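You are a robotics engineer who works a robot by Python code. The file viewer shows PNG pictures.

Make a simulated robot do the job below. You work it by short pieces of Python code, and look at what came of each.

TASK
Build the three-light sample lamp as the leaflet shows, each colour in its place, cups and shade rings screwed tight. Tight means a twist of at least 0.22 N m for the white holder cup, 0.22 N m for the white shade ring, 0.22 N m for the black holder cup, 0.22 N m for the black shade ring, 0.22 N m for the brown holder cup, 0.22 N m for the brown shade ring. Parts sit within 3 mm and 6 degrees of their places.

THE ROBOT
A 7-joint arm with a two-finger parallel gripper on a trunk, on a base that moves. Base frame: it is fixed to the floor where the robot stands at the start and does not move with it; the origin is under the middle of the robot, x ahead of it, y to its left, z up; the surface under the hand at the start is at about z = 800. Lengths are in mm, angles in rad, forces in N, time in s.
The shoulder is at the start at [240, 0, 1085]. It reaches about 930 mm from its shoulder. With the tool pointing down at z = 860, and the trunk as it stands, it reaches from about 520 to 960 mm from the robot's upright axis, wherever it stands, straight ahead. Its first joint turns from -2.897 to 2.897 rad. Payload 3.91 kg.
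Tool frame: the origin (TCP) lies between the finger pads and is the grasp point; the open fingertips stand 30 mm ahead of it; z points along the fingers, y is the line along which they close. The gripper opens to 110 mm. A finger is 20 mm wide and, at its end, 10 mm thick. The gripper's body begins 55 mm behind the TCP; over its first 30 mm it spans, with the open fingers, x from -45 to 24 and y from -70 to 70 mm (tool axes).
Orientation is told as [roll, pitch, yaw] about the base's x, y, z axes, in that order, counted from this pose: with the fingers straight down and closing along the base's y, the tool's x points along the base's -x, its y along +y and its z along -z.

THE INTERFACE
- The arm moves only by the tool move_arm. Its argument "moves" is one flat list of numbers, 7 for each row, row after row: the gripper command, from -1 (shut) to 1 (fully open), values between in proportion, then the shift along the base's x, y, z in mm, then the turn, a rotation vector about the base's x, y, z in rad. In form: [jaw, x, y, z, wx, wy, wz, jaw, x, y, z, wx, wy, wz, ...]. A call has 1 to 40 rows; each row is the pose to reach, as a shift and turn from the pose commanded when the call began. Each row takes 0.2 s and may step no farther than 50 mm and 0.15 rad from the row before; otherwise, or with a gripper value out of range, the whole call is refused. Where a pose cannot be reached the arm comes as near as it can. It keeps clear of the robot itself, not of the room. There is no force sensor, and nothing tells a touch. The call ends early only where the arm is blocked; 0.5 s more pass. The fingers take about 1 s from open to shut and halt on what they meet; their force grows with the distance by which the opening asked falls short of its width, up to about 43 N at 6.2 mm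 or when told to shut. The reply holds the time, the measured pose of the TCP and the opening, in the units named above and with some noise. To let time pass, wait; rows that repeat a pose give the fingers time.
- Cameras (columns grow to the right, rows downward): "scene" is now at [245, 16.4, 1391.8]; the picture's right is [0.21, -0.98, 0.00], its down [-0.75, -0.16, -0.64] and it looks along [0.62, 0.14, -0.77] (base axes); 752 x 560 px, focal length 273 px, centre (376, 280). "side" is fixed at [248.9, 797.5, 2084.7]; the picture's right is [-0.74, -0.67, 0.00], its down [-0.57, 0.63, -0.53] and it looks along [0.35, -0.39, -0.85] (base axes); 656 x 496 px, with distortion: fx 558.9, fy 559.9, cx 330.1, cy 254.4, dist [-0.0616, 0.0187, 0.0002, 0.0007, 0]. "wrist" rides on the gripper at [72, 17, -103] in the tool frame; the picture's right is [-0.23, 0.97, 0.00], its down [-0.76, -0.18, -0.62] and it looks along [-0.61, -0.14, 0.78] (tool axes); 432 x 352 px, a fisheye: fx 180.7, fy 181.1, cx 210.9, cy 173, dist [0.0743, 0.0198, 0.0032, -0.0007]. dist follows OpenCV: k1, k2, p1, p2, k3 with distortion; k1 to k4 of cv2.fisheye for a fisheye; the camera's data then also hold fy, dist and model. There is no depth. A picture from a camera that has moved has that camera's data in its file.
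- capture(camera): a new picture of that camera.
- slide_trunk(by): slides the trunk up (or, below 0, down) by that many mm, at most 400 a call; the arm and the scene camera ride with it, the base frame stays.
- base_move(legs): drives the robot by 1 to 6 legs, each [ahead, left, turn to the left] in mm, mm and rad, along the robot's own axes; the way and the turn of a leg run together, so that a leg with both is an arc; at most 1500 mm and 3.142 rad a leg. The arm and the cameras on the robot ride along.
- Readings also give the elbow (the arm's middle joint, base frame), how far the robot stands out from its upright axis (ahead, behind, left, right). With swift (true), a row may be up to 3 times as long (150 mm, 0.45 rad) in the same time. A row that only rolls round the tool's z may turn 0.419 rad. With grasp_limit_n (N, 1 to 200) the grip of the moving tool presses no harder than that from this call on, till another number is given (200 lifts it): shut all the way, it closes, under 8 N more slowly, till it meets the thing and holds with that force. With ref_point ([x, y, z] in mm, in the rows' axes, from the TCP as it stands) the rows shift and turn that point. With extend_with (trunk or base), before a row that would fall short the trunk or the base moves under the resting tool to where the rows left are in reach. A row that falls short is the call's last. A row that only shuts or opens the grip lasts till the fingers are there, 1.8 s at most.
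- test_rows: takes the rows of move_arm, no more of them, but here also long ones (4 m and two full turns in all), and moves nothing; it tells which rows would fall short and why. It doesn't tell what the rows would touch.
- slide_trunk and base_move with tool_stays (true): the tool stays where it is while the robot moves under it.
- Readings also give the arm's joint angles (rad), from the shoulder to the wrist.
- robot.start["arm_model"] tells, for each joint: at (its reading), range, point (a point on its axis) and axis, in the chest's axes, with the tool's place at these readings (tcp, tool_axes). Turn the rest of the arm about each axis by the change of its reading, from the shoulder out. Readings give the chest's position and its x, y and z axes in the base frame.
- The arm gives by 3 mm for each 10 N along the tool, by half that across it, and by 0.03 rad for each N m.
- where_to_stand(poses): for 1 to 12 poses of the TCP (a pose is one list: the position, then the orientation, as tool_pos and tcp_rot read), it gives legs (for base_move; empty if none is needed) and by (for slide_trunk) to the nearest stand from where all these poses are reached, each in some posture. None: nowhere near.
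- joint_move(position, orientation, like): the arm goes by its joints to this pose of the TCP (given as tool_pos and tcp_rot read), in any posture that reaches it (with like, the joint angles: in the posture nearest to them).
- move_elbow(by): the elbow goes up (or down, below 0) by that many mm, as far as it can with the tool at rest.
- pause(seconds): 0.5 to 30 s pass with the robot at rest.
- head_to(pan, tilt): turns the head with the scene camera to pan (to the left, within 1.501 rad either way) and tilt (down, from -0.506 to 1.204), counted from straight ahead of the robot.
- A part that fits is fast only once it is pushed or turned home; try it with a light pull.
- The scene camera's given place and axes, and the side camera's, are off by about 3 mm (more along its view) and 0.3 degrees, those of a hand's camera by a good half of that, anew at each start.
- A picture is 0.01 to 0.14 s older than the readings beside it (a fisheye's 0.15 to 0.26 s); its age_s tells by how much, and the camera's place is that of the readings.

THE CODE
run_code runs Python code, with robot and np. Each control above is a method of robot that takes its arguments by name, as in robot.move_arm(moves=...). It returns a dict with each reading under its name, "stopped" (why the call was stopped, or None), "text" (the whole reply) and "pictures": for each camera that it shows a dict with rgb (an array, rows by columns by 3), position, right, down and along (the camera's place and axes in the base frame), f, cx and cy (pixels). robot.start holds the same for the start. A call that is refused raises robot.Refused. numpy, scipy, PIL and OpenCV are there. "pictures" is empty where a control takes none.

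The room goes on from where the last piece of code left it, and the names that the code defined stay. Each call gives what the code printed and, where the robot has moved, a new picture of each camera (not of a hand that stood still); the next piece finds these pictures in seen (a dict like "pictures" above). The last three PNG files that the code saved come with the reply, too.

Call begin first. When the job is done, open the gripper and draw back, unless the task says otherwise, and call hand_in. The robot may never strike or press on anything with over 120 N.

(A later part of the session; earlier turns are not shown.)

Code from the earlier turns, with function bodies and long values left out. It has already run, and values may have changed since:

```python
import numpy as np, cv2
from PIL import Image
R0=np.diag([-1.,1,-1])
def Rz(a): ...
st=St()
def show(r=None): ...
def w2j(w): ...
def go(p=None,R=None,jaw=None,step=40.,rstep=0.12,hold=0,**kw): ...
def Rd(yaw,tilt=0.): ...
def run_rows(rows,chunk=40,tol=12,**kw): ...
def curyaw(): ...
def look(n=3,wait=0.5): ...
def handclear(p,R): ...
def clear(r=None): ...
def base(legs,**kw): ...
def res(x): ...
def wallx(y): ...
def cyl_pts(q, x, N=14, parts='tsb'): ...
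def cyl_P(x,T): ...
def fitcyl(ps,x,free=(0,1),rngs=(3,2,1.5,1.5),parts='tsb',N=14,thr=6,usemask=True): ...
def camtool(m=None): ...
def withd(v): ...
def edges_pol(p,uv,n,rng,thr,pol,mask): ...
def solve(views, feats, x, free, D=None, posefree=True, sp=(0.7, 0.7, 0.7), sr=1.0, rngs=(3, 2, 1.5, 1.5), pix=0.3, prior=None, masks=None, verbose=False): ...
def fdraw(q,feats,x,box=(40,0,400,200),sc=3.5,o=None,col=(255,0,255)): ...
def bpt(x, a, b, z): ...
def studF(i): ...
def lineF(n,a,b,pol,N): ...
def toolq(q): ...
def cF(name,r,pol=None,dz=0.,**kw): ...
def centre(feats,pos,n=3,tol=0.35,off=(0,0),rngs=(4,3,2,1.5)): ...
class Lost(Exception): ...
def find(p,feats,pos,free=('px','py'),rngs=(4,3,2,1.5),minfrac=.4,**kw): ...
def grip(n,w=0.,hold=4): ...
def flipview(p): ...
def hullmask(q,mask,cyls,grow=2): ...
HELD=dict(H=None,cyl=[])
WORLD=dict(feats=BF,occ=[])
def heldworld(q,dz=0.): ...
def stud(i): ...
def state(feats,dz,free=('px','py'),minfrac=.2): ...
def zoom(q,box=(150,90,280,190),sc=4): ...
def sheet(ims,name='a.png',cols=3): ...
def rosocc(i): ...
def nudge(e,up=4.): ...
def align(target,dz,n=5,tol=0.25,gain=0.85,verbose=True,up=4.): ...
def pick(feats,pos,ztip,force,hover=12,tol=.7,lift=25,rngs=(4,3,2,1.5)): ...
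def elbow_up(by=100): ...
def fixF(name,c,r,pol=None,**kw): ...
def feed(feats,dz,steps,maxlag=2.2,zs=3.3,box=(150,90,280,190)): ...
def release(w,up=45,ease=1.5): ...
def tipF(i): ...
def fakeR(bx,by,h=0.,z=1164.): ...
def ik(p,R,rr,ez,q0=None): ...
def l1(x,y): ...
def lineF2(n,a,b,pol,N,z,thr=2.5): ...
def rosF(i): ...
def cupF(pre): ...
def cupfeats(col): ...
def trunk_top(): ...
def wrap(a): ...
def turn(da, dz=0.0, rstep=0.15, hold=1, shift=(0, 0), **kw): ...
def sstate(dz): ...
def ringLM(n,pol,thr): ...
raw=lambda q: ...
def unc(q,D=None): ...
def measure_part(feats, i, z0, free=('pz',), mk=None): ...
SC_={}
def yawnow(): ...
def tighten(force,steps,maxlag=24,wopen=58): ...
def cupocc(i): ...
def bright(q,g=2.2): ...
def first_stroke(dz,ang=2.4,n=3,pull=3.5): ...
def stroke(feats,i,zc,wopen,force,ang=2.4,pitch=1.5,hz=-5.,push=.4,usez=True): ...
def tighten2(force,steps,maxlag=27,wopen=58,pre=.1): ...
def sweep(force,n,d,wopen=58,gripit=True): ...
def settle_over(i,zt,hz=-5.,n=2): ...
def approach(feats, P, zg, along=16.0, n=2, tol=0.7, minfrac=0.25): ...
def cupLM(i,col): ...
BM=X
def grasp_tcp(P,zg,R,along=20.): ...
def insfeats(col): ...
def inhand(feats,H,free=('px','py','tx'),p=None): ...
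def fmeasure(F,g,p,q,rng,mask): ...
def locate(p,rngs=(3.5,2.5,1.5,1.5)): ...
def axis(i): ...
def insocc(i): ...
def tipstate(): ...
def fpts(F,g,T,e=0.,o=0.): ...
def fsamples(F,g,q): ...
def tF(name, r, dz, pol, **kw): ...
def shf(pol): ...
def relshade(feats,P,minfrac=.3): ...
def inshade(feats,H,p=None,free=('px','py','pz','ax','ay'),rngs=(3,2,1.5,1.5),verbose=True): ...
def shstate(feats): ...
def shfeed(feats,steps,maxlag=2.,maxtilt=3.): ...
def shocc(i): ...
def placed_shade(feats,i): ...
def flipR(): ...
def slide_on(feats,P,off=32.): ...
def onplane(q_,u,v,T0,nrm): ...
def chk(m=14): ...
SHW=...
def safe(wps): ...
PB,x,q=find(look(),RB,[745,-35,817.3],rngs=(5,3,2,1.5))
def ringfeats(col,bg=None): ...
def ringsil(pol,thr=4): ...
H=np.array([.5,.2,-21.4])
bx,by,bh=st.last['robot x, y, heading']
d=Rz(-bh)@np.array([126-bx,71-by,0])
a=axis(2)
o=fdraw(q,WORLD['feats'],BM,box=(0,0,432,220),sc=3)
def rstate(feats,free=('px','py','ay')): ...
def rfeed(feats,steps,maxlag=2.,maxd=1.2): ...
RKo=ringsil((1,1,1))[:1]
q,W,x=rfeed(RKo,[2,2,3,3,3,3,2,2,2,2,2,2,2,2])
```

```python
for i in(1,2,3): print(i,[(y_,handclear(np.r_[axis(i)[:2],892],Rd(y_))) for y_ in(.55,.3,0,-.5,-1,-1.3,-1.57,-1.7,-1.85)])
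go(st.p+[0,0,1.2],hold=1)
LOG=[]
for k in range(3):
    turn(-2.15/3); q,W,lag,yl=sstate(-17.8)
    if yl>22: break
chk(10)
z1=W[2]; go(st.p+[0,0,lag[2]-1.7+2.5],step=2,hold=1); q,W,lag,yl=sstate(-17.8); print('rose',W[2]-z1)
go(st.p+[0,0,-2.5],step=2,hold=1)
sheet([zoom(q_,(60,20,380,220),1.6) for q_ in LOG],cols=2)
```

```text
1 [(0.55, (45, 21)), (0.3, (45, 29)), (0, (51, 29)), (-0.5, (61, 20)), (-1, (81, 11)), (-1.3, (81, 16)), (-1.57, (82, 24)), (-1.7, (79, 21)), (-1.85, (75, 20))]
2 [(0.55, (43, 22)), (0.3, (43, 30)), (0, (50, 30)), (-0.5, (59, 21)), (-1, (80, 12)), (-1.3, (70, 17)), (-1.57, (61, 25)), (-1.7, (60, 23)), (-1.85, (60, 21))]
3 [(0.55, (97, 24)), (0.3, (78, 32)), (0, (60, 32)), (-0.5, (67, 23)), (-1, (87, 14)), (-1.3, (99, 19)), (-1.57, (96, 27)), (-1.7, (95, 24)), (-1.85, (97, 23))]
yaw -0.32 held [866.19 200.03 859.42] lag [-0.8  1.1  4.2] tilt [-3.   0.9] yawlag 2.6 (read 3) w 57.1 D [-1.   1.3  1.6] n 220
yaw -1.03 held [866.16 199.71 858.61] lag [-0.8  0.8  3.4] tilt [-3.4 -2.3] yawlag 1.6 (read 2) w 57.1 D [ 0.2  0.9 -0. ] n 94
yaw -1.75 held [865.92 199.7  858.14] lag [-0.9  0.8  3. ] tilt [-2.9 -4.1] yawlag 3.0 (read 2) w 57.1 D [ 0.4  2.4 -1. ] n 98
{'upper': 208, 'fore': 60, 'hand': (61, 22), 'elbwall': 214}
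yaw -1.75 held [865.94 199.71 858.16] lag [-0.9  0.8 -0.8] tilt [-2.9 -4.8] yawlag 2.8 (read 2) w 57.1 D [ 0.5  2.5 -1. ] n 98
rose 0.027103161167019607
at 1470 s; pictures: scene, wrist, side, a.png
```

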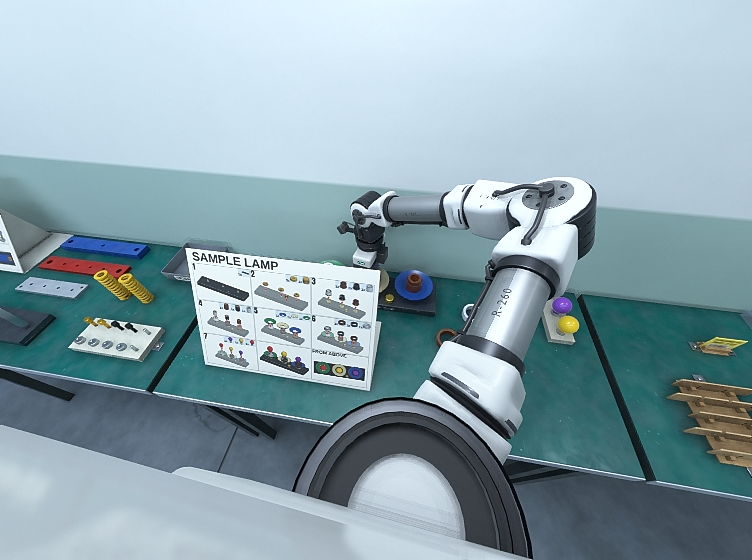

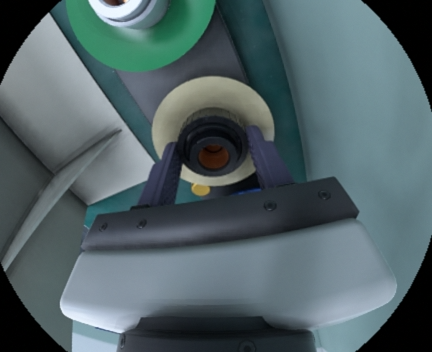

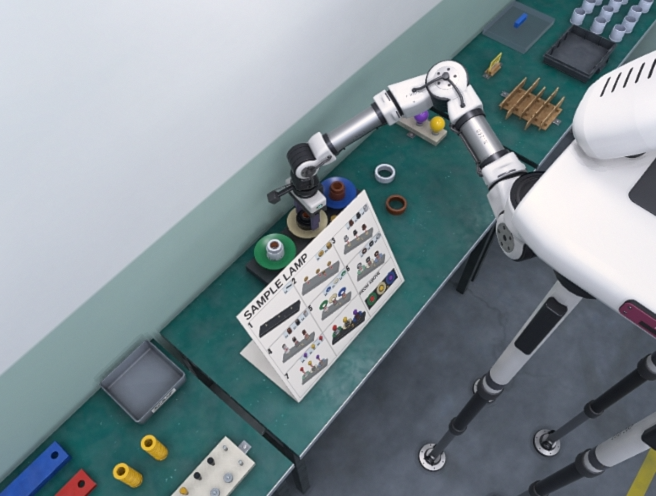

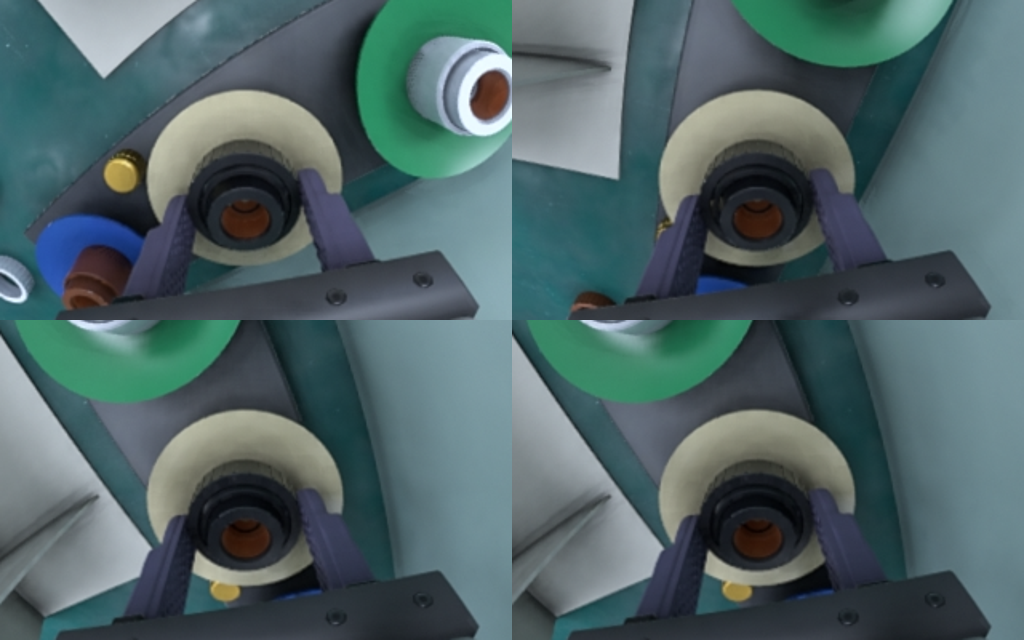

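```python
run_rows([(st.p,st.R,w2j(68))]*3); HELD['H']=np.array([0,.2,-21.4])
turn(2.25,rstep=.3)
def ringtop(feats,i,z0,p=None):
    p=p or look(); q=locate(p); a=axis(i)
    x,_,_=solve([q],feats,dict(px=a[0],py=a[1],pz=z0),['pz'],posefree=False,rngs=(2.5,2,1.5))
    return x,q
RKt=[tF('no',29.1,0,(1,1,.5),N=24,arc=(-1.1,1.1),thr=3,maxr=2.5),tF('fo',29.1,0,(1,1,1),N=24,arc=(2,4.28),thr=4,maxr=2.5),tF('bo',29.,-17.8,(1,1,1),N=24,arc=(-1.1,1.1),thr=3,maxr=2.5)]
p=look(3)
for fs in(RKt,RKt[:1],RKt[1:2],RKt[2:]):
    x,q=ringtop(fs,2,876.2,p); print(x['pz'],solve.info)
x,q=ringtop(RKt,2,876.2,p); print(toolq(q)[0]-st.p)
Image.fromarray(fdraw(q,RKt,x,box=(130,70,300,200),sc=6)).save('a.png')
```

```text
876.1774810104163 {'no': (24, 0.87), 'fo': (24, 0.26), 'bo': (24, 0.32)}
878.2927802185773 {'no': (23, 0.2)}
876.0922248719402 {'fo': (24, 0.29)}
875.503766920815 {'bo': (24, 0.2)}
[-0.168  0.553  0.884]
at 1474 s; pictures: scene, wrist, side, a.png
```

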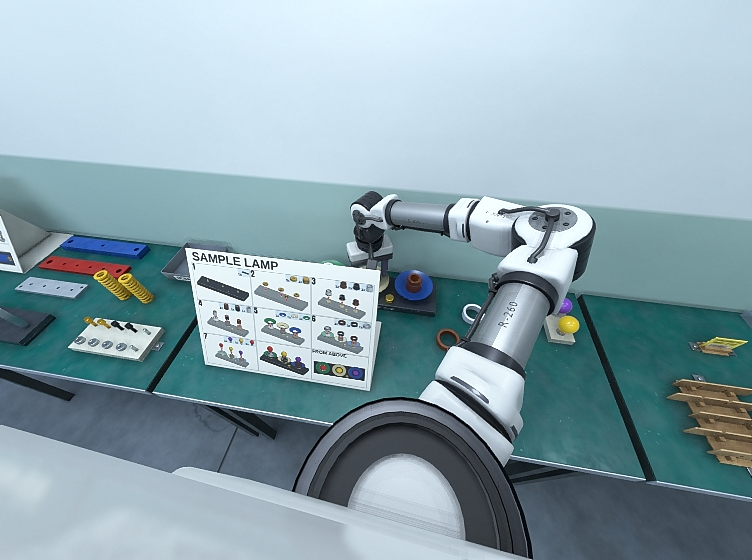

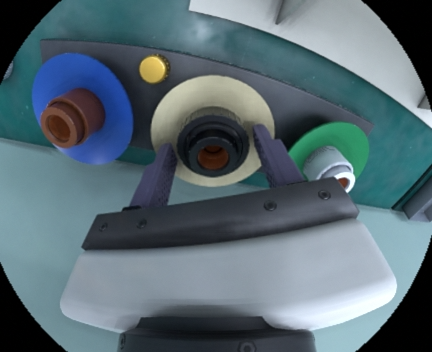

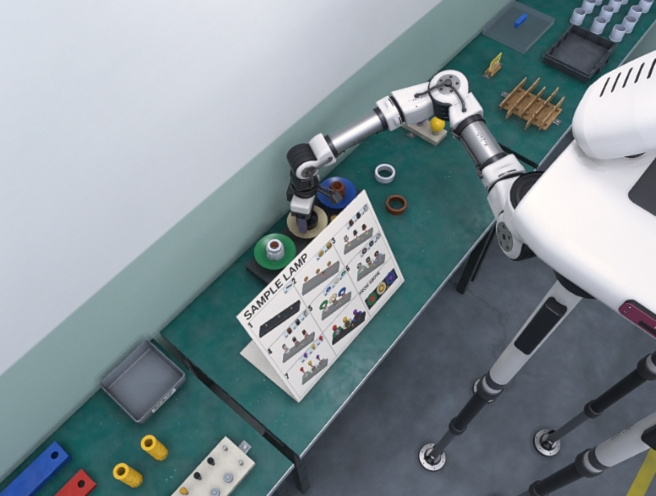

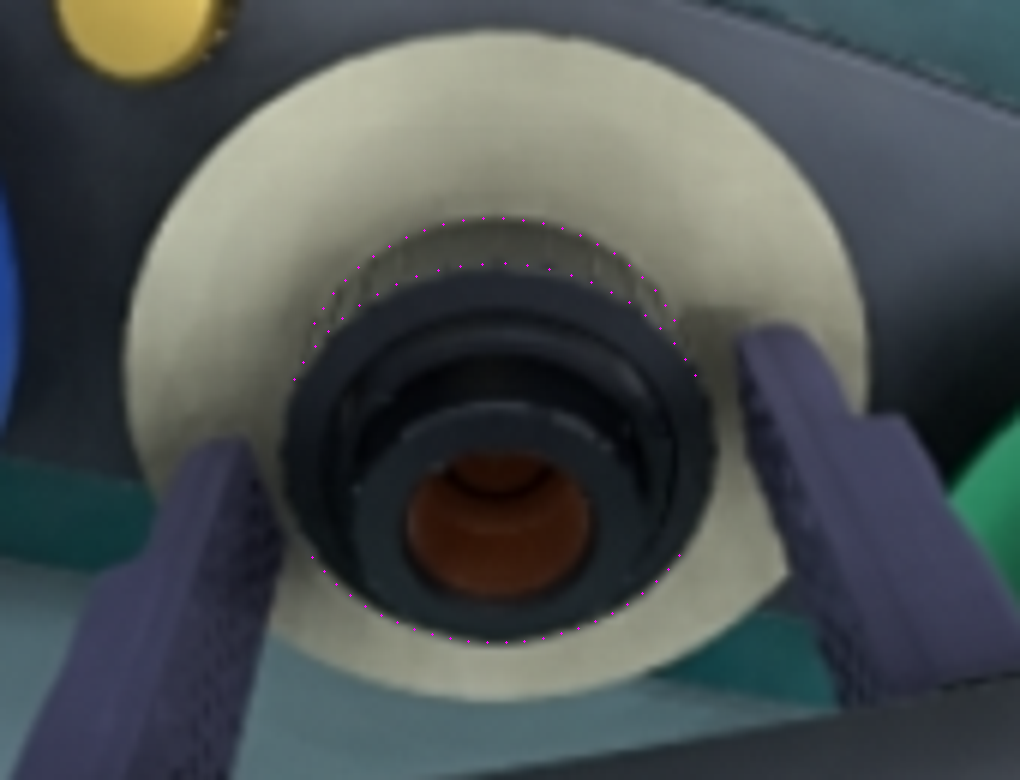

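```python
RKt=[tF('no',28.3,0,(1,1,.5),N=24,arc=(-1.1,1.1),thr=3,maxr=2.5)]
def rstroke(feats,i,zc,force=12,ang=2.25,pitch=3.,depth=8.,push=.3,wopen=68,back=True):
    hz=-(30-depth); HELD['H']=np.array([0,.2,hz]); a=axis(i)
    x,q=ringtop(feats,i,zc); n=sum(v[0] for v in solve.info.values()); zm=x['pz']
    if n<10 or abs(zm-zc)>2.5: raise Lost('ring height %.1f n %d'%(zm,n))
    tp,tR=toolq(q); c=tp+tR@(R0@HELD['H']); e=np.r_[a[:2]-c[:2],max(zm,869.3)-c[2]]
    if np.abs(e).max()>4: raise Lost('unexpected offset %s'%e)
    if np.linalg.norm(e[:2])>.7 or abs(e[2])>.8: go(st.p+e*np.array([.8,.8,1]),hold=1)
    grip(force,hold=2); w=st.last['width']
    dzz=-min(pitch*ang/2/np.pi,max(zm-869.,0))-push
    turn(-ang,dz=dzz,rstep=.2)
    r=st.last; yl=wrap(r['tcp_rot'][2]-curyaw())*1e3; w2=r['width']; cl=clear()
    run_rows([(st.p,st.R,w2j(wopen))]*3)
    print('top z %.2f'%zm,'e',np.round(e,1),'w',w,w2,'| tcp z',r['tool_pos'][2],'yawlag %.1f'%yl,'fore',cl['fore'],'hand',cl['hand'])
    if cl['fore']<12: raise Lost('forearm')
    if back: turn(ang,dz=push,rstep=.35)
    SC_['q']=q
    return zm,yl
z=876.2; Z=[]
for k in range(3):
    z,yl=rstroke(RKt,2,z-(1 if k else 0)); Z.append(z)
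    if yl>15: break
x,q=ringtop(RKt,2,z-1); print(x['pz'])
Image.fromarray(fdraw(q,RKt,x,box=(130,70,300,200),sc=6)).save('a.png')
```

```text
top z 875.91 e [-0.5 -0.4  1.4] w 56.8 57.0 | tcp z 895.9 yawlag -4.0 fore 59 hand (61, 21)
top z 875.48 e [ 0.4 -0.4  0.5] w 55.5 55.6 | tcp z 895.6 yawlag -8.0 fore 57 hand (61, 22)
top z 874.32 e [ 0.  -0.4  0.1] w 57.1 57.1 | tcp z 893.5 yawlag 1.0 fore 59 hand (60, 21)
873.6857036596117
at 1499 s; pictures: scene, wrist, side, a.png
```

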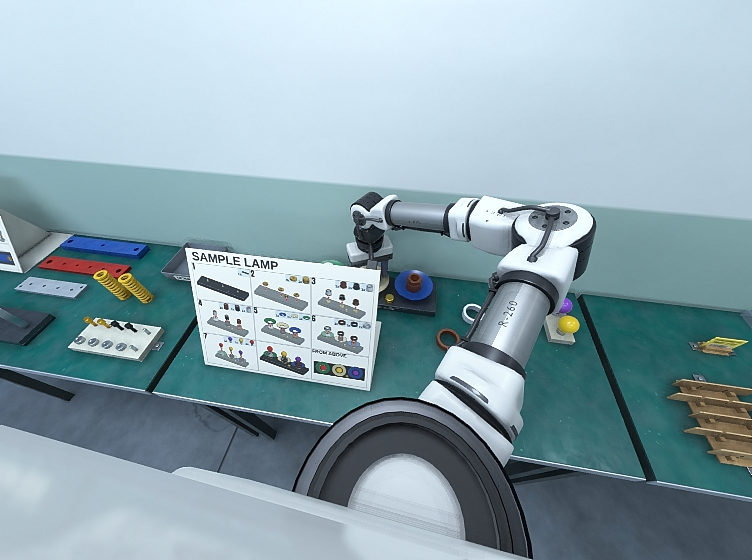

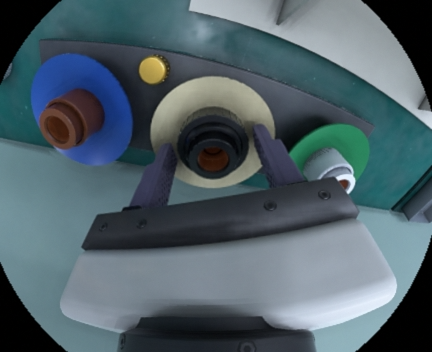

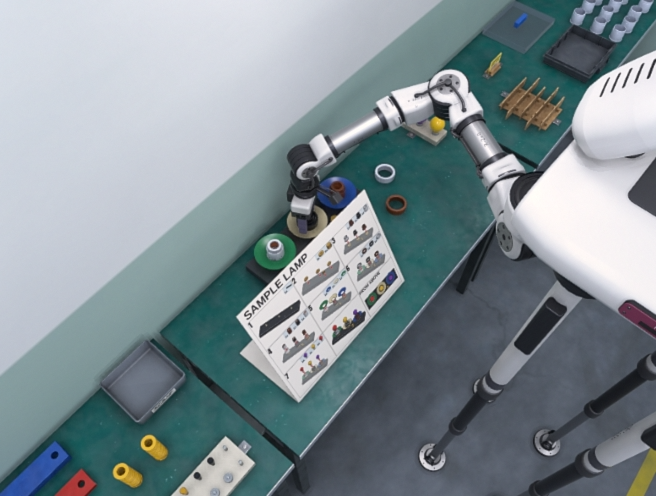

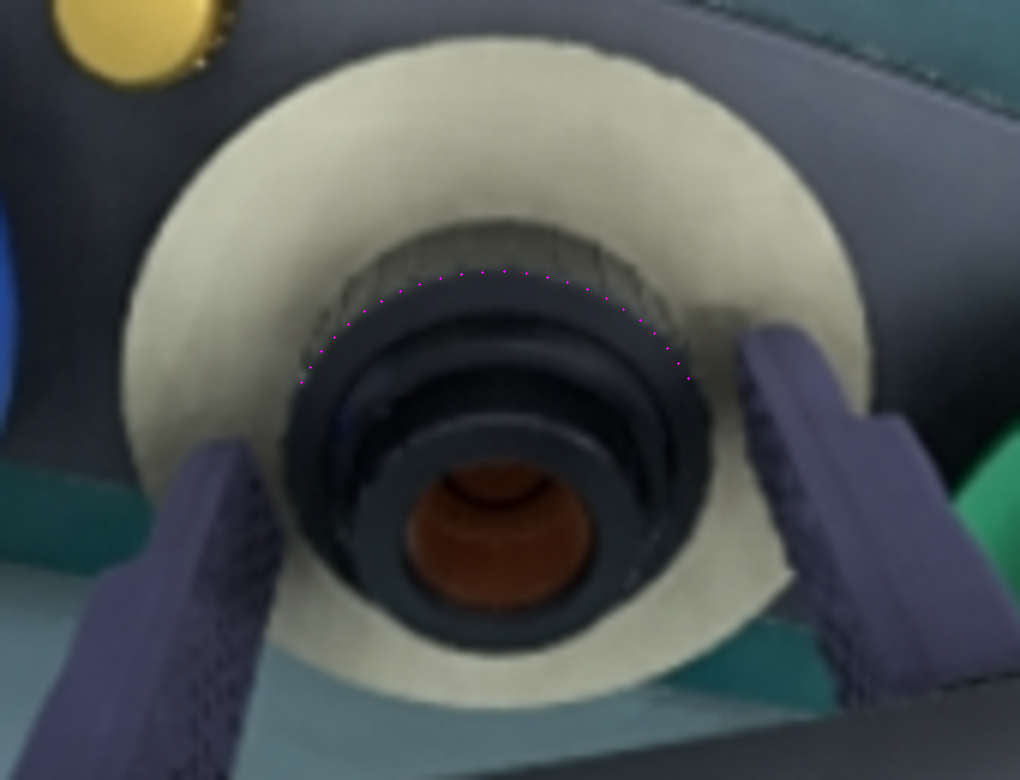

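```python
z=x['pz']+.7
for k in range(7):
    z,yl=rstroke(RKt,2,z-.7,pitch=2.); Z.append(z)
    if yl>12: break
x,q=ringtop(RKt,2,z-.5); print(x['pz'])
Image.fromarray(fdraw(q,RKt,x,box=(130,70,300,200),sc=6)).save('a.png')
```

```text
top z 873.64 e [ 0.1 -0.2  0.6] w 57.3 57.4 | tcp z 893.7 yawlag 1.0 fore 58 hand (60, 22)
top z 872.90 e [0.3 0.3 0.6] w 55.9 55.8 | tcp z 891.5 yawlag -2.0 fore 58 hand (60, 21)
top z 871.61 e [ 0.4 -0.1  0.1] w 56.9 56.9 | tcp z 892.0 yawlag -4.0 fore 57 hand (59, 23)
top z 870.52 e [ 0.6 -0.3 -0.8] w 57.1 57.1 | tcp z 891.6 yawlag -3.0 fore 55 hand (60, 22)
top z 870.48 e [0.1 0.3 0.3] w 56.3 57.2 | tcp z 891.4 yawlag 6.0 fore 56 hand (60, 21)
top z 869.93 e [ 0.3 -0.1  0.3] w 57.2 57.3 | tcp z 889.3 yawlag 10.0 fore 55 hand (59, 21)
top z 869.87 e [0.7 0.1 0.7] w 56.8 57.1 | tcp z 889.2 yawlag 13.0 fore 55 hand (58, 23)
869.6364699970433
at 1555 s; pictures: scene, wrist, side, a.png
```

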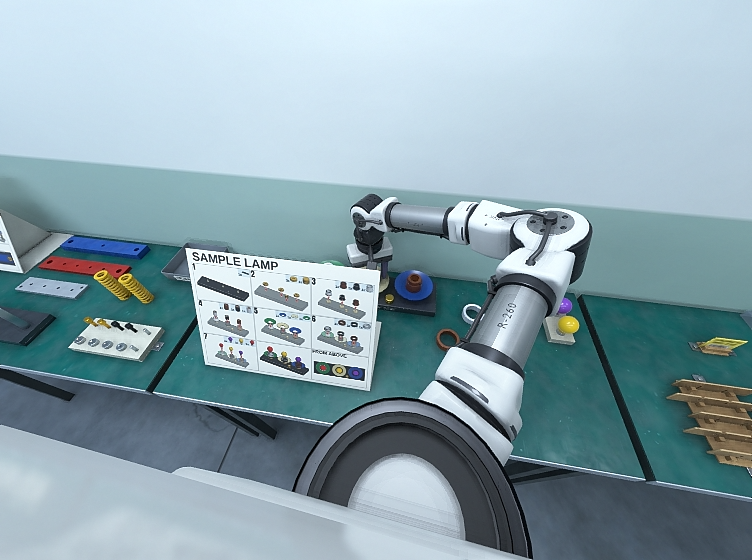

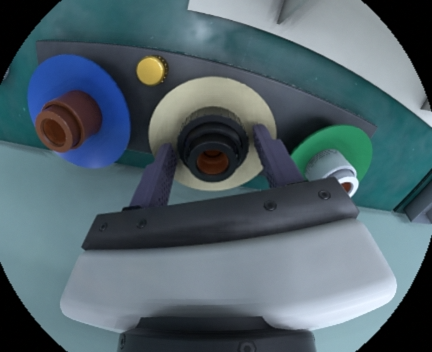

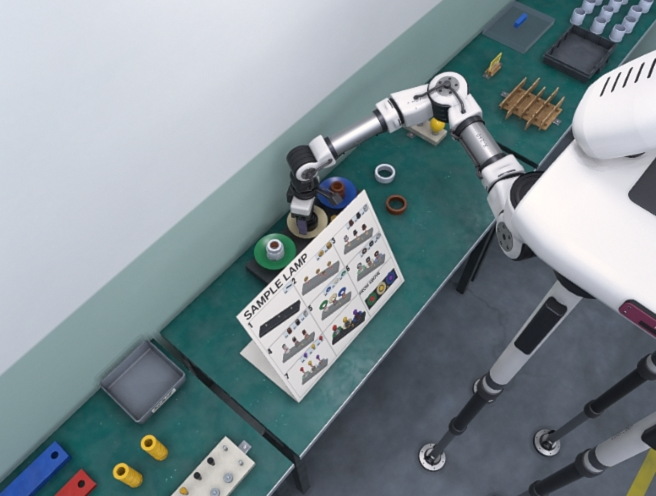

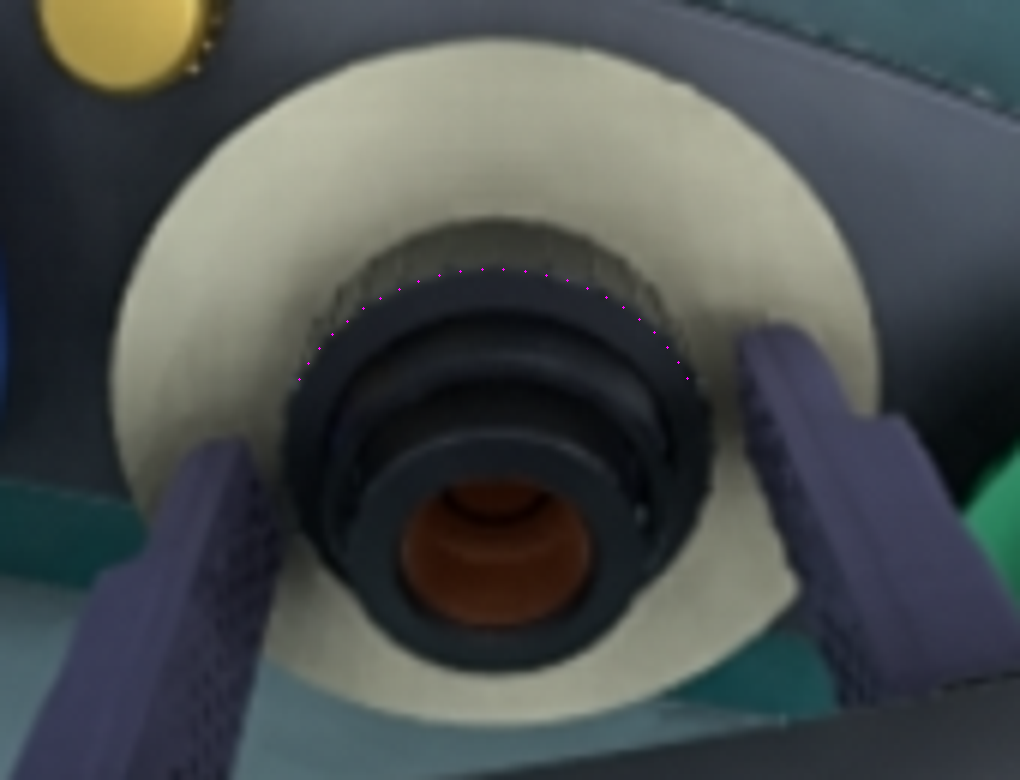

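```python
HELD['H']=np.array([0,.2,-22.])
Lf=sweep(15,14,.05,gripit=False); turn(.7,rstep=.3)
Lg=sweep(15,16,.05,wopen=68); turn(.8,rstep=.3)
print('twist about %.2f N m'%((Lg[2:,1].mean()-Lf[2:,1].mean())/30))
x,q=ringtop(RKt,2,869.7); print(x['pz'])
```

```text
w [68.2 68.2 68.2 68.2 68.2 68.2 68.2 68.2 68.2 68.2 68.2 68.2 68.2 68.2]
lag [ 4.  1.  4. -1.  4. -2.  5. -1.  4.  0.  3.  1.  3.  4.] mean 1.9
w [55.9 56.4 57.1 56.9 57.2 57.4 57.7 57.1 56.7 56.4 55.9 56.2 56.2 56.5 56.7 57. ]
lag [23. 20. 21. 25. 10. 18. 16. 13.  6. 12.  8. 21. 23. 26. 22. 19.] mean 17.3
twist about 0.50 N m
869.1738789084524
at 1577 s; pictures: scene, wrist, side
```

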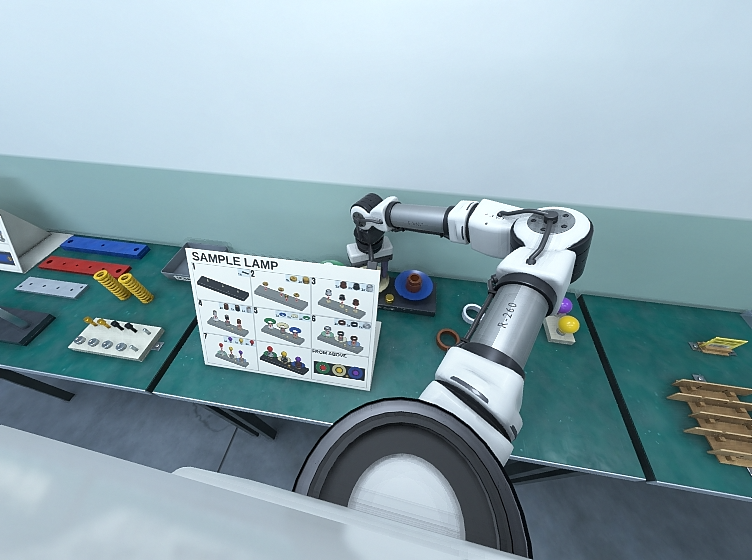

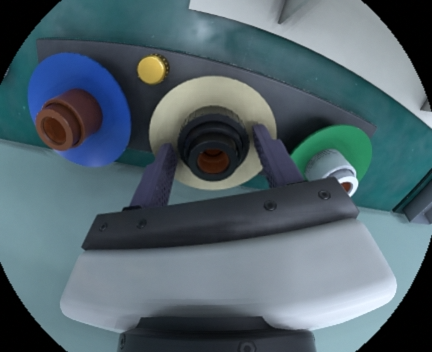

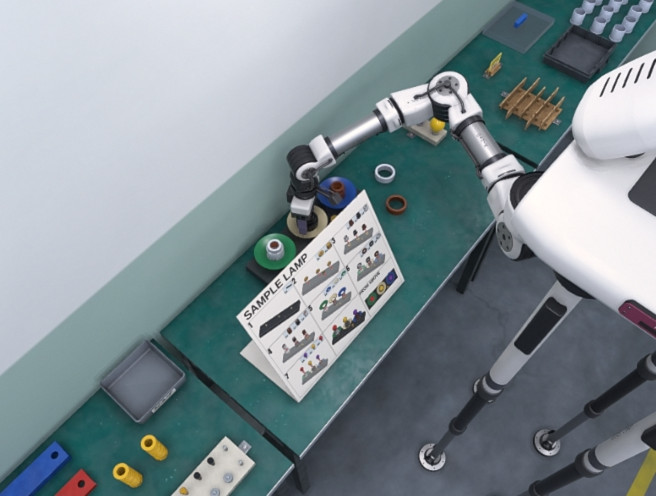

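```python
HELD['H']=None
go(st.p+[0,0,35],step=10); go([866,199,970],Rd(0),step=20); go([862,30,970],jaw=w2j(76),step=35); go([750,-35,900],step=30,hold=1); chk()
RB=ringfeats('b')
P,x,q=find(look(),RB,PB,rngs=(5,3,2,1.5)); print(P,solve.info)
H,x,q=pick(RB,P,808.8,18,hover=10,lift=30)
RBs=ringsil((-1,1,1))
p=look(4)
x,qq=inshade(RBs,[H[0],.3,H[2]],p=p)
x,qq=inshade(RBs,[H[0],.3,H[2]],p=p,free=('px','py','ay'))
Image.fromarray(fdraw(qq,RBs,x,box=(130,70,300,200),sc=6)).save('a.png')
```

```text
{'upper': 300, 'fore': 131, 'hand': (112, 159), 'elbwall': 406}
[742.081 -35.435 817.3  ] {'ro': (36, 0.14), 'ri': (36, 0.37)}
part [742.159 -35.379 817.3  ] tip [744.057 -35.977 828.663] err [ -1.898   0.598 -11.363] {'ro': (36, 0.23), 'ri': (36, 0.38)}
part [741.798 -34.325 817.3  ] tip [741.912 -34.468 828.141] err [ -0.114   0.143 -10.841] {'ro': (36, 0.27), 'ri': (36, 0.21)}
before grip [ -0.066  -0.17  -21.349] tip 808.6489988434013 809.3
t 1589.1 pos [741.5, -33.5, 839.3] rot [-0.003, -0.003, 0.006] w 55.7 q [1.215, 1.768, -2.035, 2.145, -1.66, 1.075, -2.258] elb [513.1, -255.3, 1218.3] stop None
('px', 'py', 'pz') [  0.156   0.61  -21.042] {'ro': (23, 0.24), 'ri': (32, 0.48)}
('px', 'py') [  0.315   0.555 -21.349] {'ro': (23, 0.23), 'ri': (32, 0.36)}
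{'px': 0.84, 'py': 0.15, 'pz': -22.61, 'ax': 0.35, 'ay': 1.11, 'sc': 0.0} {'to': (18, 0.05), 'bo': (18, 0.08), 'bi': (18, 0.1), 'ti': (16, 0.19)} [0.117 0.096 0.268 0.31  0.266]
{'px': 0.4, 'py': 0.26, 'pz': -21.35, 'ax': 0.0, 'ay': 1.98, 'sc': 0.0} {'to': (18, 0.35), 'bo': (18, 0.15), 'bi': (18, 0.17), 'ti': (16, 0.21)} [0.066 0.084 0.21 ]
at 1591 s; pictures: scene, wrist, side, a.png
```

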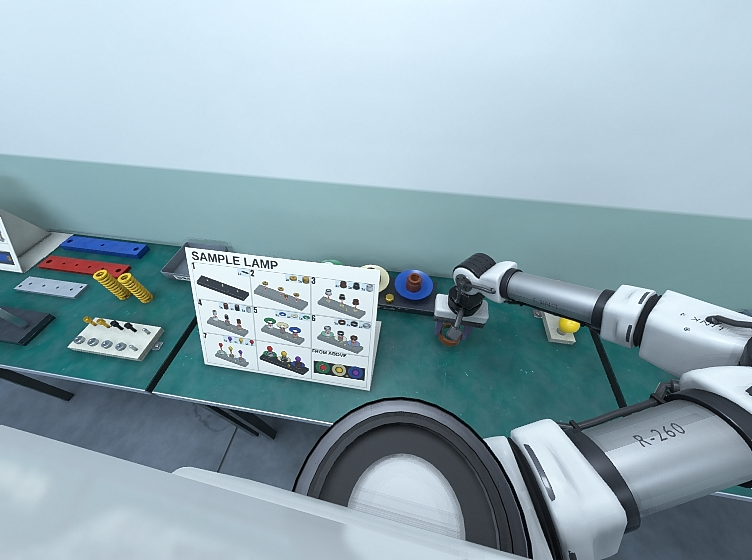

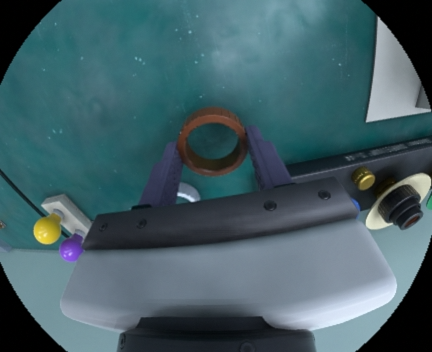

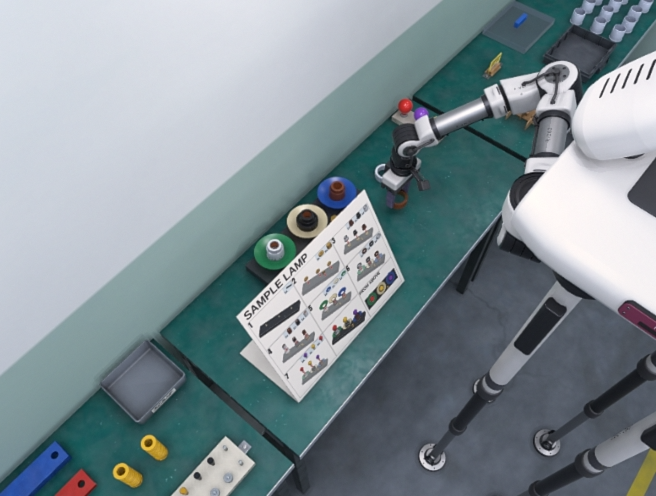

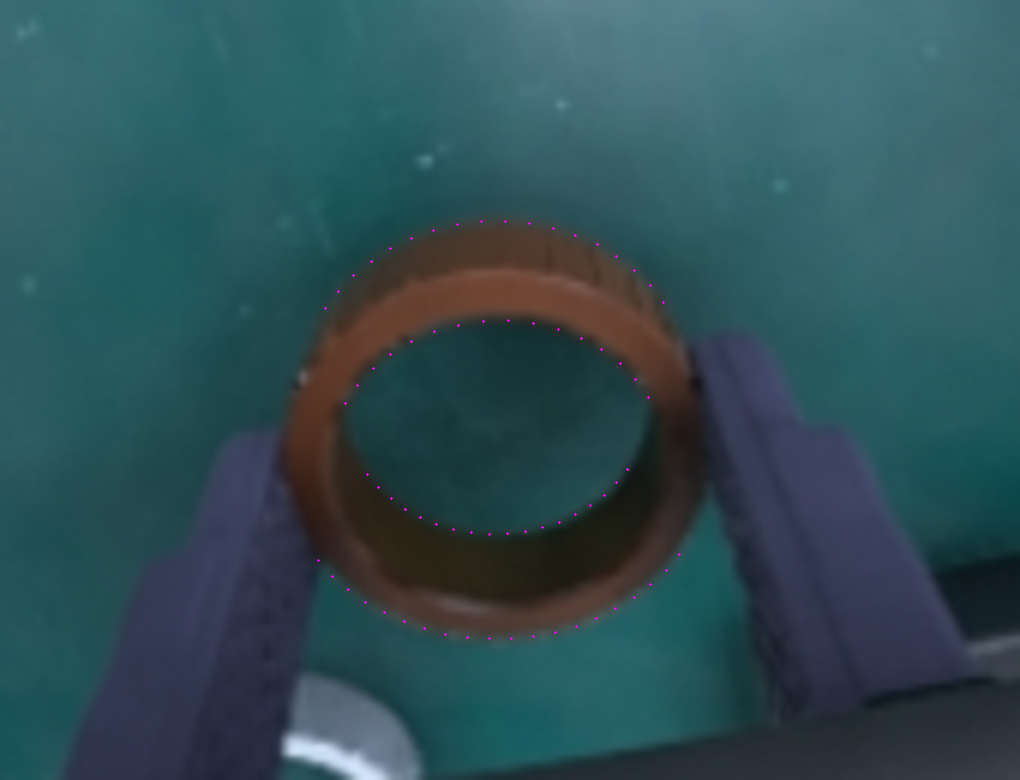

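```python
H=np.array([.2,.2,-21.8]); HELD.update(H=H,cyl=[(0,-17.8,29.5,29.5)])
go([750,-35,965],step=25); a=axis(3); go([850,30,970],step=30); go([a[0],a[1],965],Rd(.4),step=25,hold=1); elbow_up(60); chk()
go([a[0],a[1],891+39.6+5],step=15,hold=1); show(); chk()
q,W,e=align(axis(3),-17.8,n=3,tol=.8)
go(st.p+[0,0,883-W[2]],step=6,hold=1)
q,W,e=align(axis(3),-17.8,n=4,tol=.35,up=3)
RBo=ringsil((-1,0,1))[:1]
q,W,x=rfeed(RBo,[3,2,2,3,3,3,3,2,2,2,1.5,1.5,1.5])
```

```text
elbow [621.7, -153.6, 1297.9] None
{'upper': 276, 'fore': 130, 'hand': (81, 30), 'elbwall': 283}
t 1596.3 pos [870.7, 75.2, 935.7] rot [-0.001, -0.002, 0.403] w 55.7 q [0.819, 1.854, -1.866, 1.798, -1.349, 1.229, -2.665] elb [625.6, -165.1, 1253.6] stop None
{'upper': 268, 'fore': 116, 'hand': (82, 30), 'elbwall': 279}
 held [869.654  74.929 896.967] err [ 0.248 -0.077] rpy [ -0.9  -0.2 402.3] sd [0.18  0.153 0.102] {'foot': (28, 0.24), 'footR': (8, 0.58), 'knob': (24, 0.33), 'front': (54, 0.26), 'right': (16, 0.95), 'whr': (30, 0.23), 'whri': (30, 0.08), 'sgreen': (24, 0.37), 'scream': (25, 0.21), 'sblue': (22, 0.1)}
 held [869.371  75.076 883.515] err [ 0.531 -0.224] rpy [ -0.3  -0.1 402.5] sd [0.169 0.145 0.099] {'foot': (26, 0.24), 'footR': (8, 0.55), 'knob': (24, 0.41), 'front': (60, 0.27), 'right': (11, 0.96), 'whr': (30, 0.25), 'whri': (30, 0.13), 'sgreen': (25, 0.38), 'scream': (22, 0.21), 'sblue': (21, 0.12)}
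 held [870.353  75.365 883.327] err [-0.45  -0.513] rpy [ -0.4  -0.3 402.4] sd [0.166 0.139 0.093] 
 held [869.759  75.137 882.68 ] err [ 0.144 -0.285] rpy [  0.4  -0.5 402.4] sd [0.169 0.15  0.099] 
bottom [869.75  75.11 882.68] lag [-0.3  0.6  0.6] dH [-0.6  0.2  0. ] tilt 0.0 w 55.7 {'to': 18}
bottom [869.78  75.31 880.65] lag [-0.3  0.9  1.6] dH [-0.6  0.2  0. ] tilt 0.0 w 55.7 {'to': 18}
bottom [869.75  75.12 877.83] lag [-0.3  0.7  0.8] dH [-0.7  0.2  0. ] tilt 0.0 w 55.7 {'to': 18}
bottom [868.79  74.89 876.31] lag [-1.3  0.4  1.3] dH [-0.8  0.3  0. ] tilt 0.0 w 55.7 {'to': 18}
bottom [869.42  74.92 873.35] lag [-0.6  0.4  1.3] dH [-0.8  0.3  0. ] tilt 0.0 w 55.7 {'to': 18}
bottom [869.36  74.98 870.23] lag [-0.7  0.5  1.2] dH [-0.5  0.1  0. ] tilt 0.0 w 55.7 {'to': 18}
bottom [870.29  75.27 867.22] lag [0.3 0.8 1.2] dH [-0.5  0.1  0. ] tilt 0.0 w 55.7 {'to': 18}
bottom [869.33  74.94 864.23] lag [-0.7  0.5  1.2] dH [-0.5  0.1  0. ] tilt 0.0 w 55.7 {'to': 18}
bottom [869.88  75.1  862.49] lag [-0.3  0.6  1.5] dH [-0.9  0.2  0. ] tilt 0.0 w 55.7 {'to': 18}
bottom [869.52  74.86 860.37] lag [-0.6  0.4  1.3] dH [-0.7  0.2  0. ] tilt 0.0 w 55.6 {'to': 18}
bottom [869.52  74.86 860.37] lag [-0.6  0.4  3.3] dH [-0.7  0.2  0. ] tilt 0.0 w 55.6 {'to': 18}
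  resistance
at 1612 s; pictures: scene, wrist, side, a.png
```

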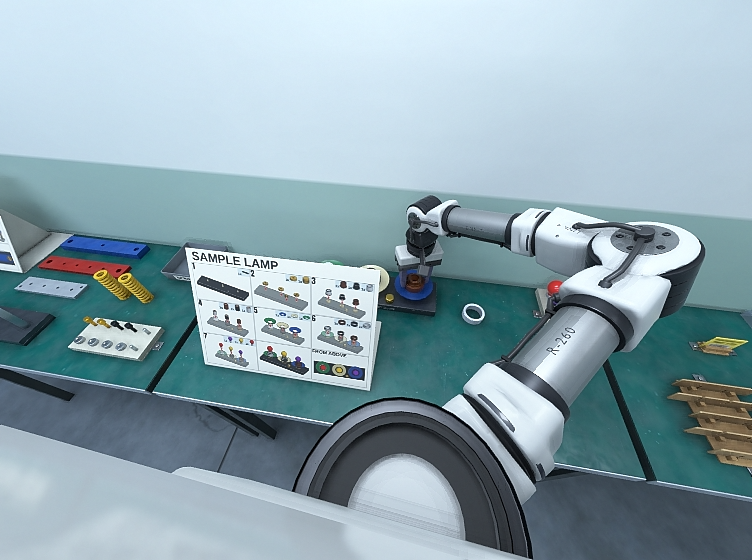

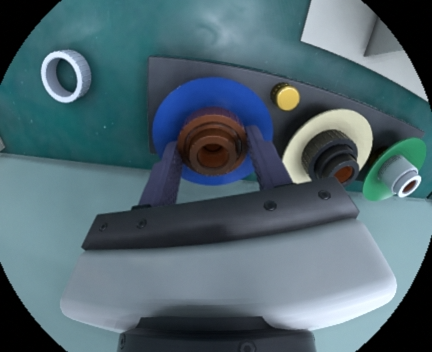

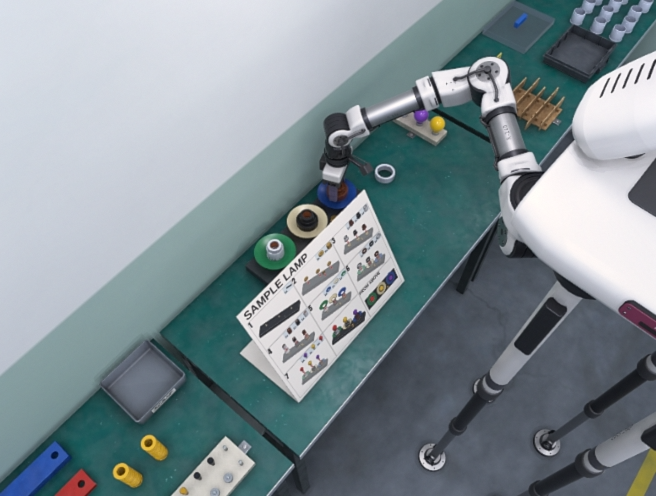

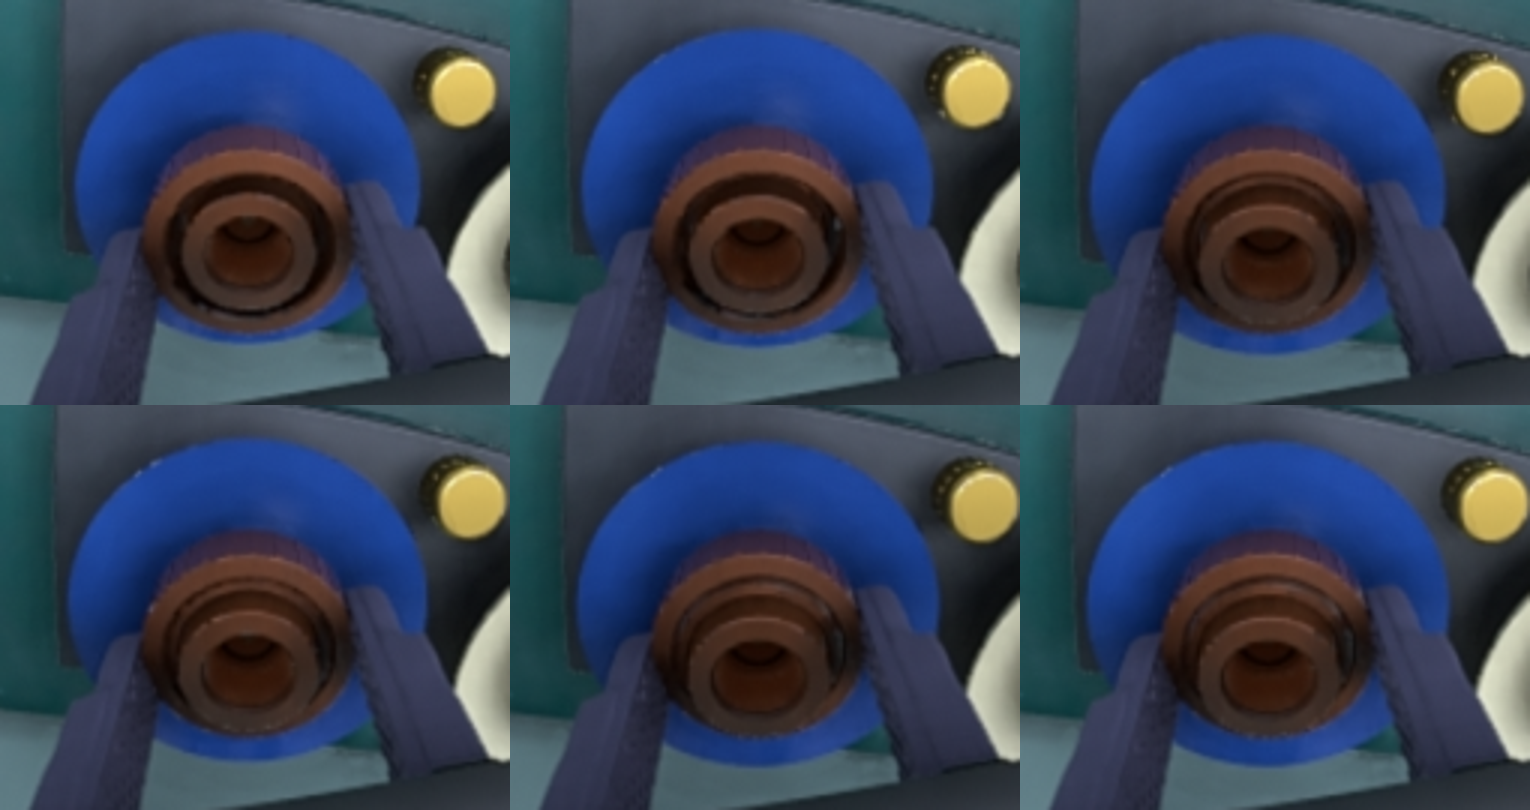

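```python
def ring_start(l0,extra=0.,ang=2.15):
    global LOG
    LOG=[]
    if extra: go(st.p+[0,0,-extra],hold=1)
    for k in range(3):
        turn(-ang/3); q,W,lag,yl=sstate(-17.8)
        if yl>25: break
    chk(10)
    z1=W[2]; go(st.p+[0,0,lag[2]-l0+2.5],step=2,hold=1); q,W,lag,yl=sstate(-17.8); print('rose',W[2]-z1)
    go(st.p+[0,0,-2.5],step=2,hold=1)
    return W[2]-z1<.8
ok=ring_start(1.2,.8)
if ok:
    run_rows([(st.p,st.R,w2j(68))]*3); HELD['H']=np.array([0,.2,-21.8]); turn(.5-curyaw(),rstep=.3)
    RBt=[tF('no',28.3,0,(-1,-.6,.3),N=24,arc=(-1.1,1.1),thr=3,maxr=2.5)]
    x,q=ringtop(RBt,3,876.8); print(x['pz'],solve.info)
    Image.fromarray(fdraw(q,RBt,x,box=(130,70,300,200),sc=6)).save('a.png')
```

```text
yaw -0.32 held [869.58  75.08 859.74] lag [-0.5  0.6  3.5] tilt [-1.2 -0.5] yawlag 4.3 (read 6) w 55.6 D [0.6 0.2 1.1] n 178
yaw -1.03 held [869.72  75.2  859.15] lag [-0.3  0.9  2.9] tilt [-3.9 -2.2] yawlag 4.6 (read 6) w 55.6 D [-1.2 -0.9 -1. ] n 105
yaw -1.75 held [869.42  74.96 859.25] lag [-0.6  0.6  3. ] tilt [-1.9 -3.5] yawlag 0.8 (read 3) w 55.6 D [0.4 1.  0.6] n 113
{'upper': 261, 'fore': 105, 'hand': (95, 22), 'elbwall': 266}
yaw -1.75 held [869.44  74.98 859.24] lag [-0.5  0.6 -1.3] tilt [-2.2 -3.5] yawlag 1.0 (read 3) w 55.6 D [0.3 1.1 0.5] n 114
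rose -0.004266573879021962
873.6694052394245 {'no': (24, 0.33)}
at 1624 s; pictures: scene, wrist, side, a.png
```

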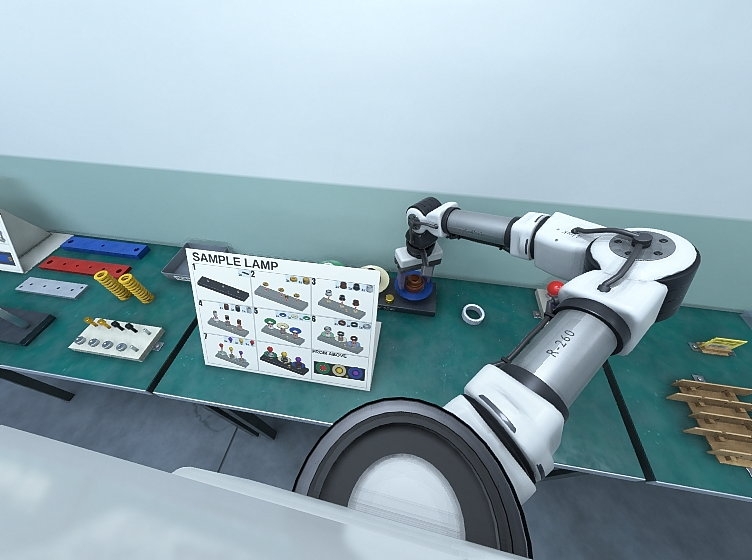

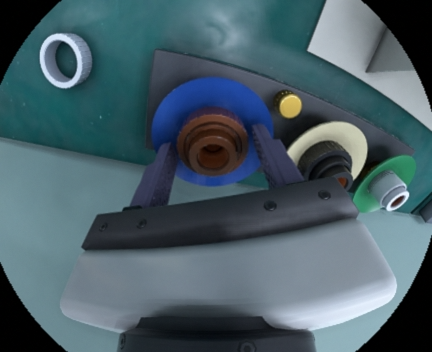

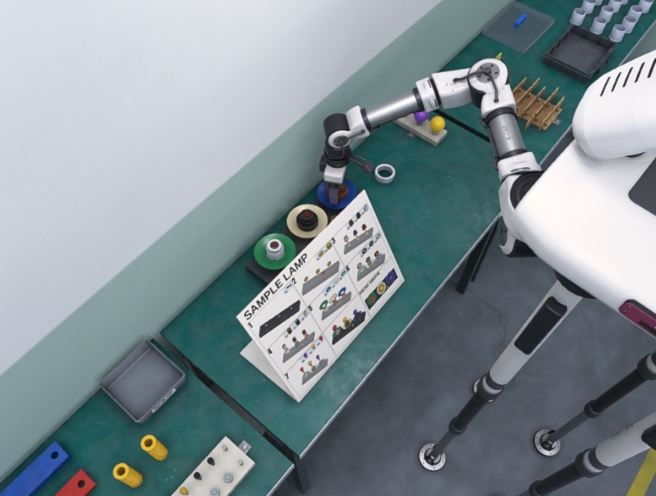

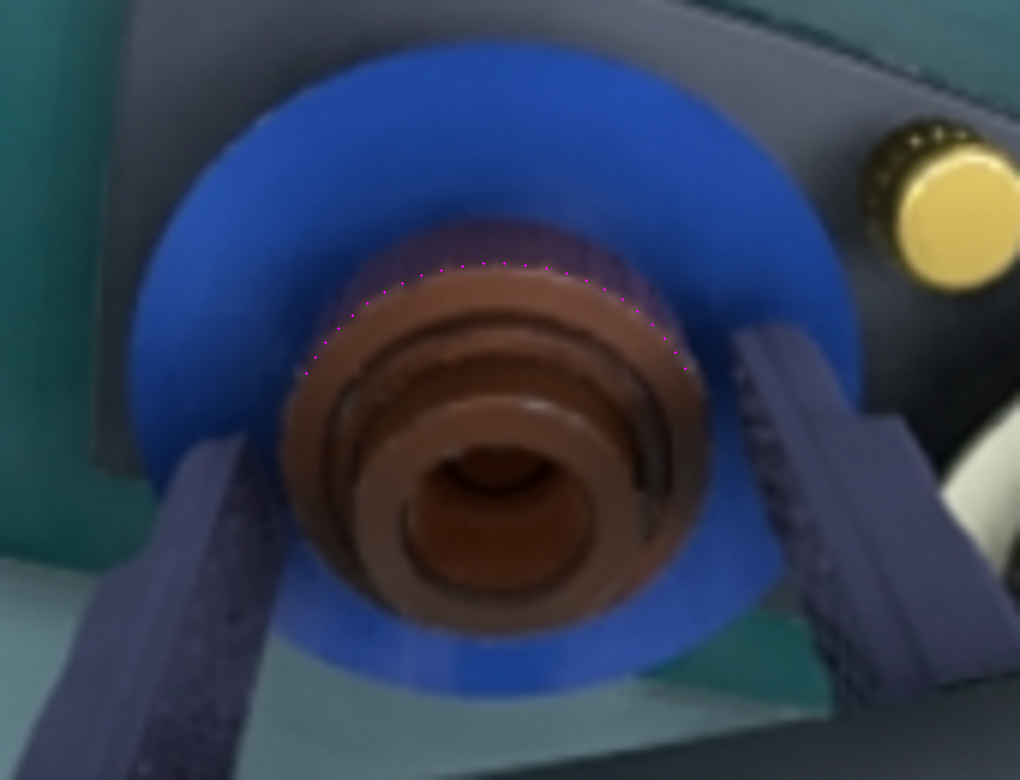

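```python
RBt=[tF('no',29.3,0,(-1,-.6,.3),N=24,arc=(-1.1,1.1),thr=3,maxr=2.5)]
x,q=ringtop(RBt,3,876.6); print(x['pz'],solve.info)
z=x['pz']+.7; Z=[]; YL=[]
for k in range(13):
    z,yl=rstroke(RBt,3,z-.7,pitch=2.); Z.append(z); YL.append(yl)
    if k>3 and z<871 and yl-np.median(YL[:4])>8: break
x,q=ringtop(RBt,3,z-.3); print(x['pz'])
Image.fromarray(fdraw(q,RBt,x,box=(130,70,300,200),sc=6)).save('a.png')
```

```text
876.7901538018388 {'no': (24, 0.22)}
top z 876.77 e [0.3 0.  0.7] w 57.2 57.2 | tcp z 896.1 yawlag 0.0 fore 104 hand (95, 22)
top z 876.20 e [ 0.1 -0.5  0.4] w 57.2 57.2 | tcp z 895.5 yawlag 1.0 fore 105 hand (95, 23)
top z 874.98 e [-0.3 -0.5 -0.4] w 55.8 55.7 | tcp z 896.5 yawlag 0.0 fore 105 hand (94, 24)
top z 874.11 e [ 0.8 -0.3 -0.8] w 56.9 56.9 | tcp z 896.0 yawlag -2.0 fore 103 hand (94, 24)
top z 873.42 e [-0.7 -0.1  0.5] w 57.3 57.4 | tcp z 893.2 yawlag 1.0 fore 104 hand (96, 24)
top z 872.59 e [-1.1  0.4 -0.3] w 56.3 56.3 | tcp z 891.1 yawlag 4.0 fore 103 hand (97, 23)
top z 871.35 e [ 0.6 -0.1  0.1] w 56.9 56.9 | tcp z 891.4 yawlag -0.0 fore 103 hand (97, 23)
top z 870.34 e [ 0.4 -0.1 -0.4] w 57.6 56.9 | tcp z 891.3 yawlag 13.0 fore 102 hand (96, 22)
870.0504122468303
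at 1689 s; pictures: scene, wrist, side, a.png
```

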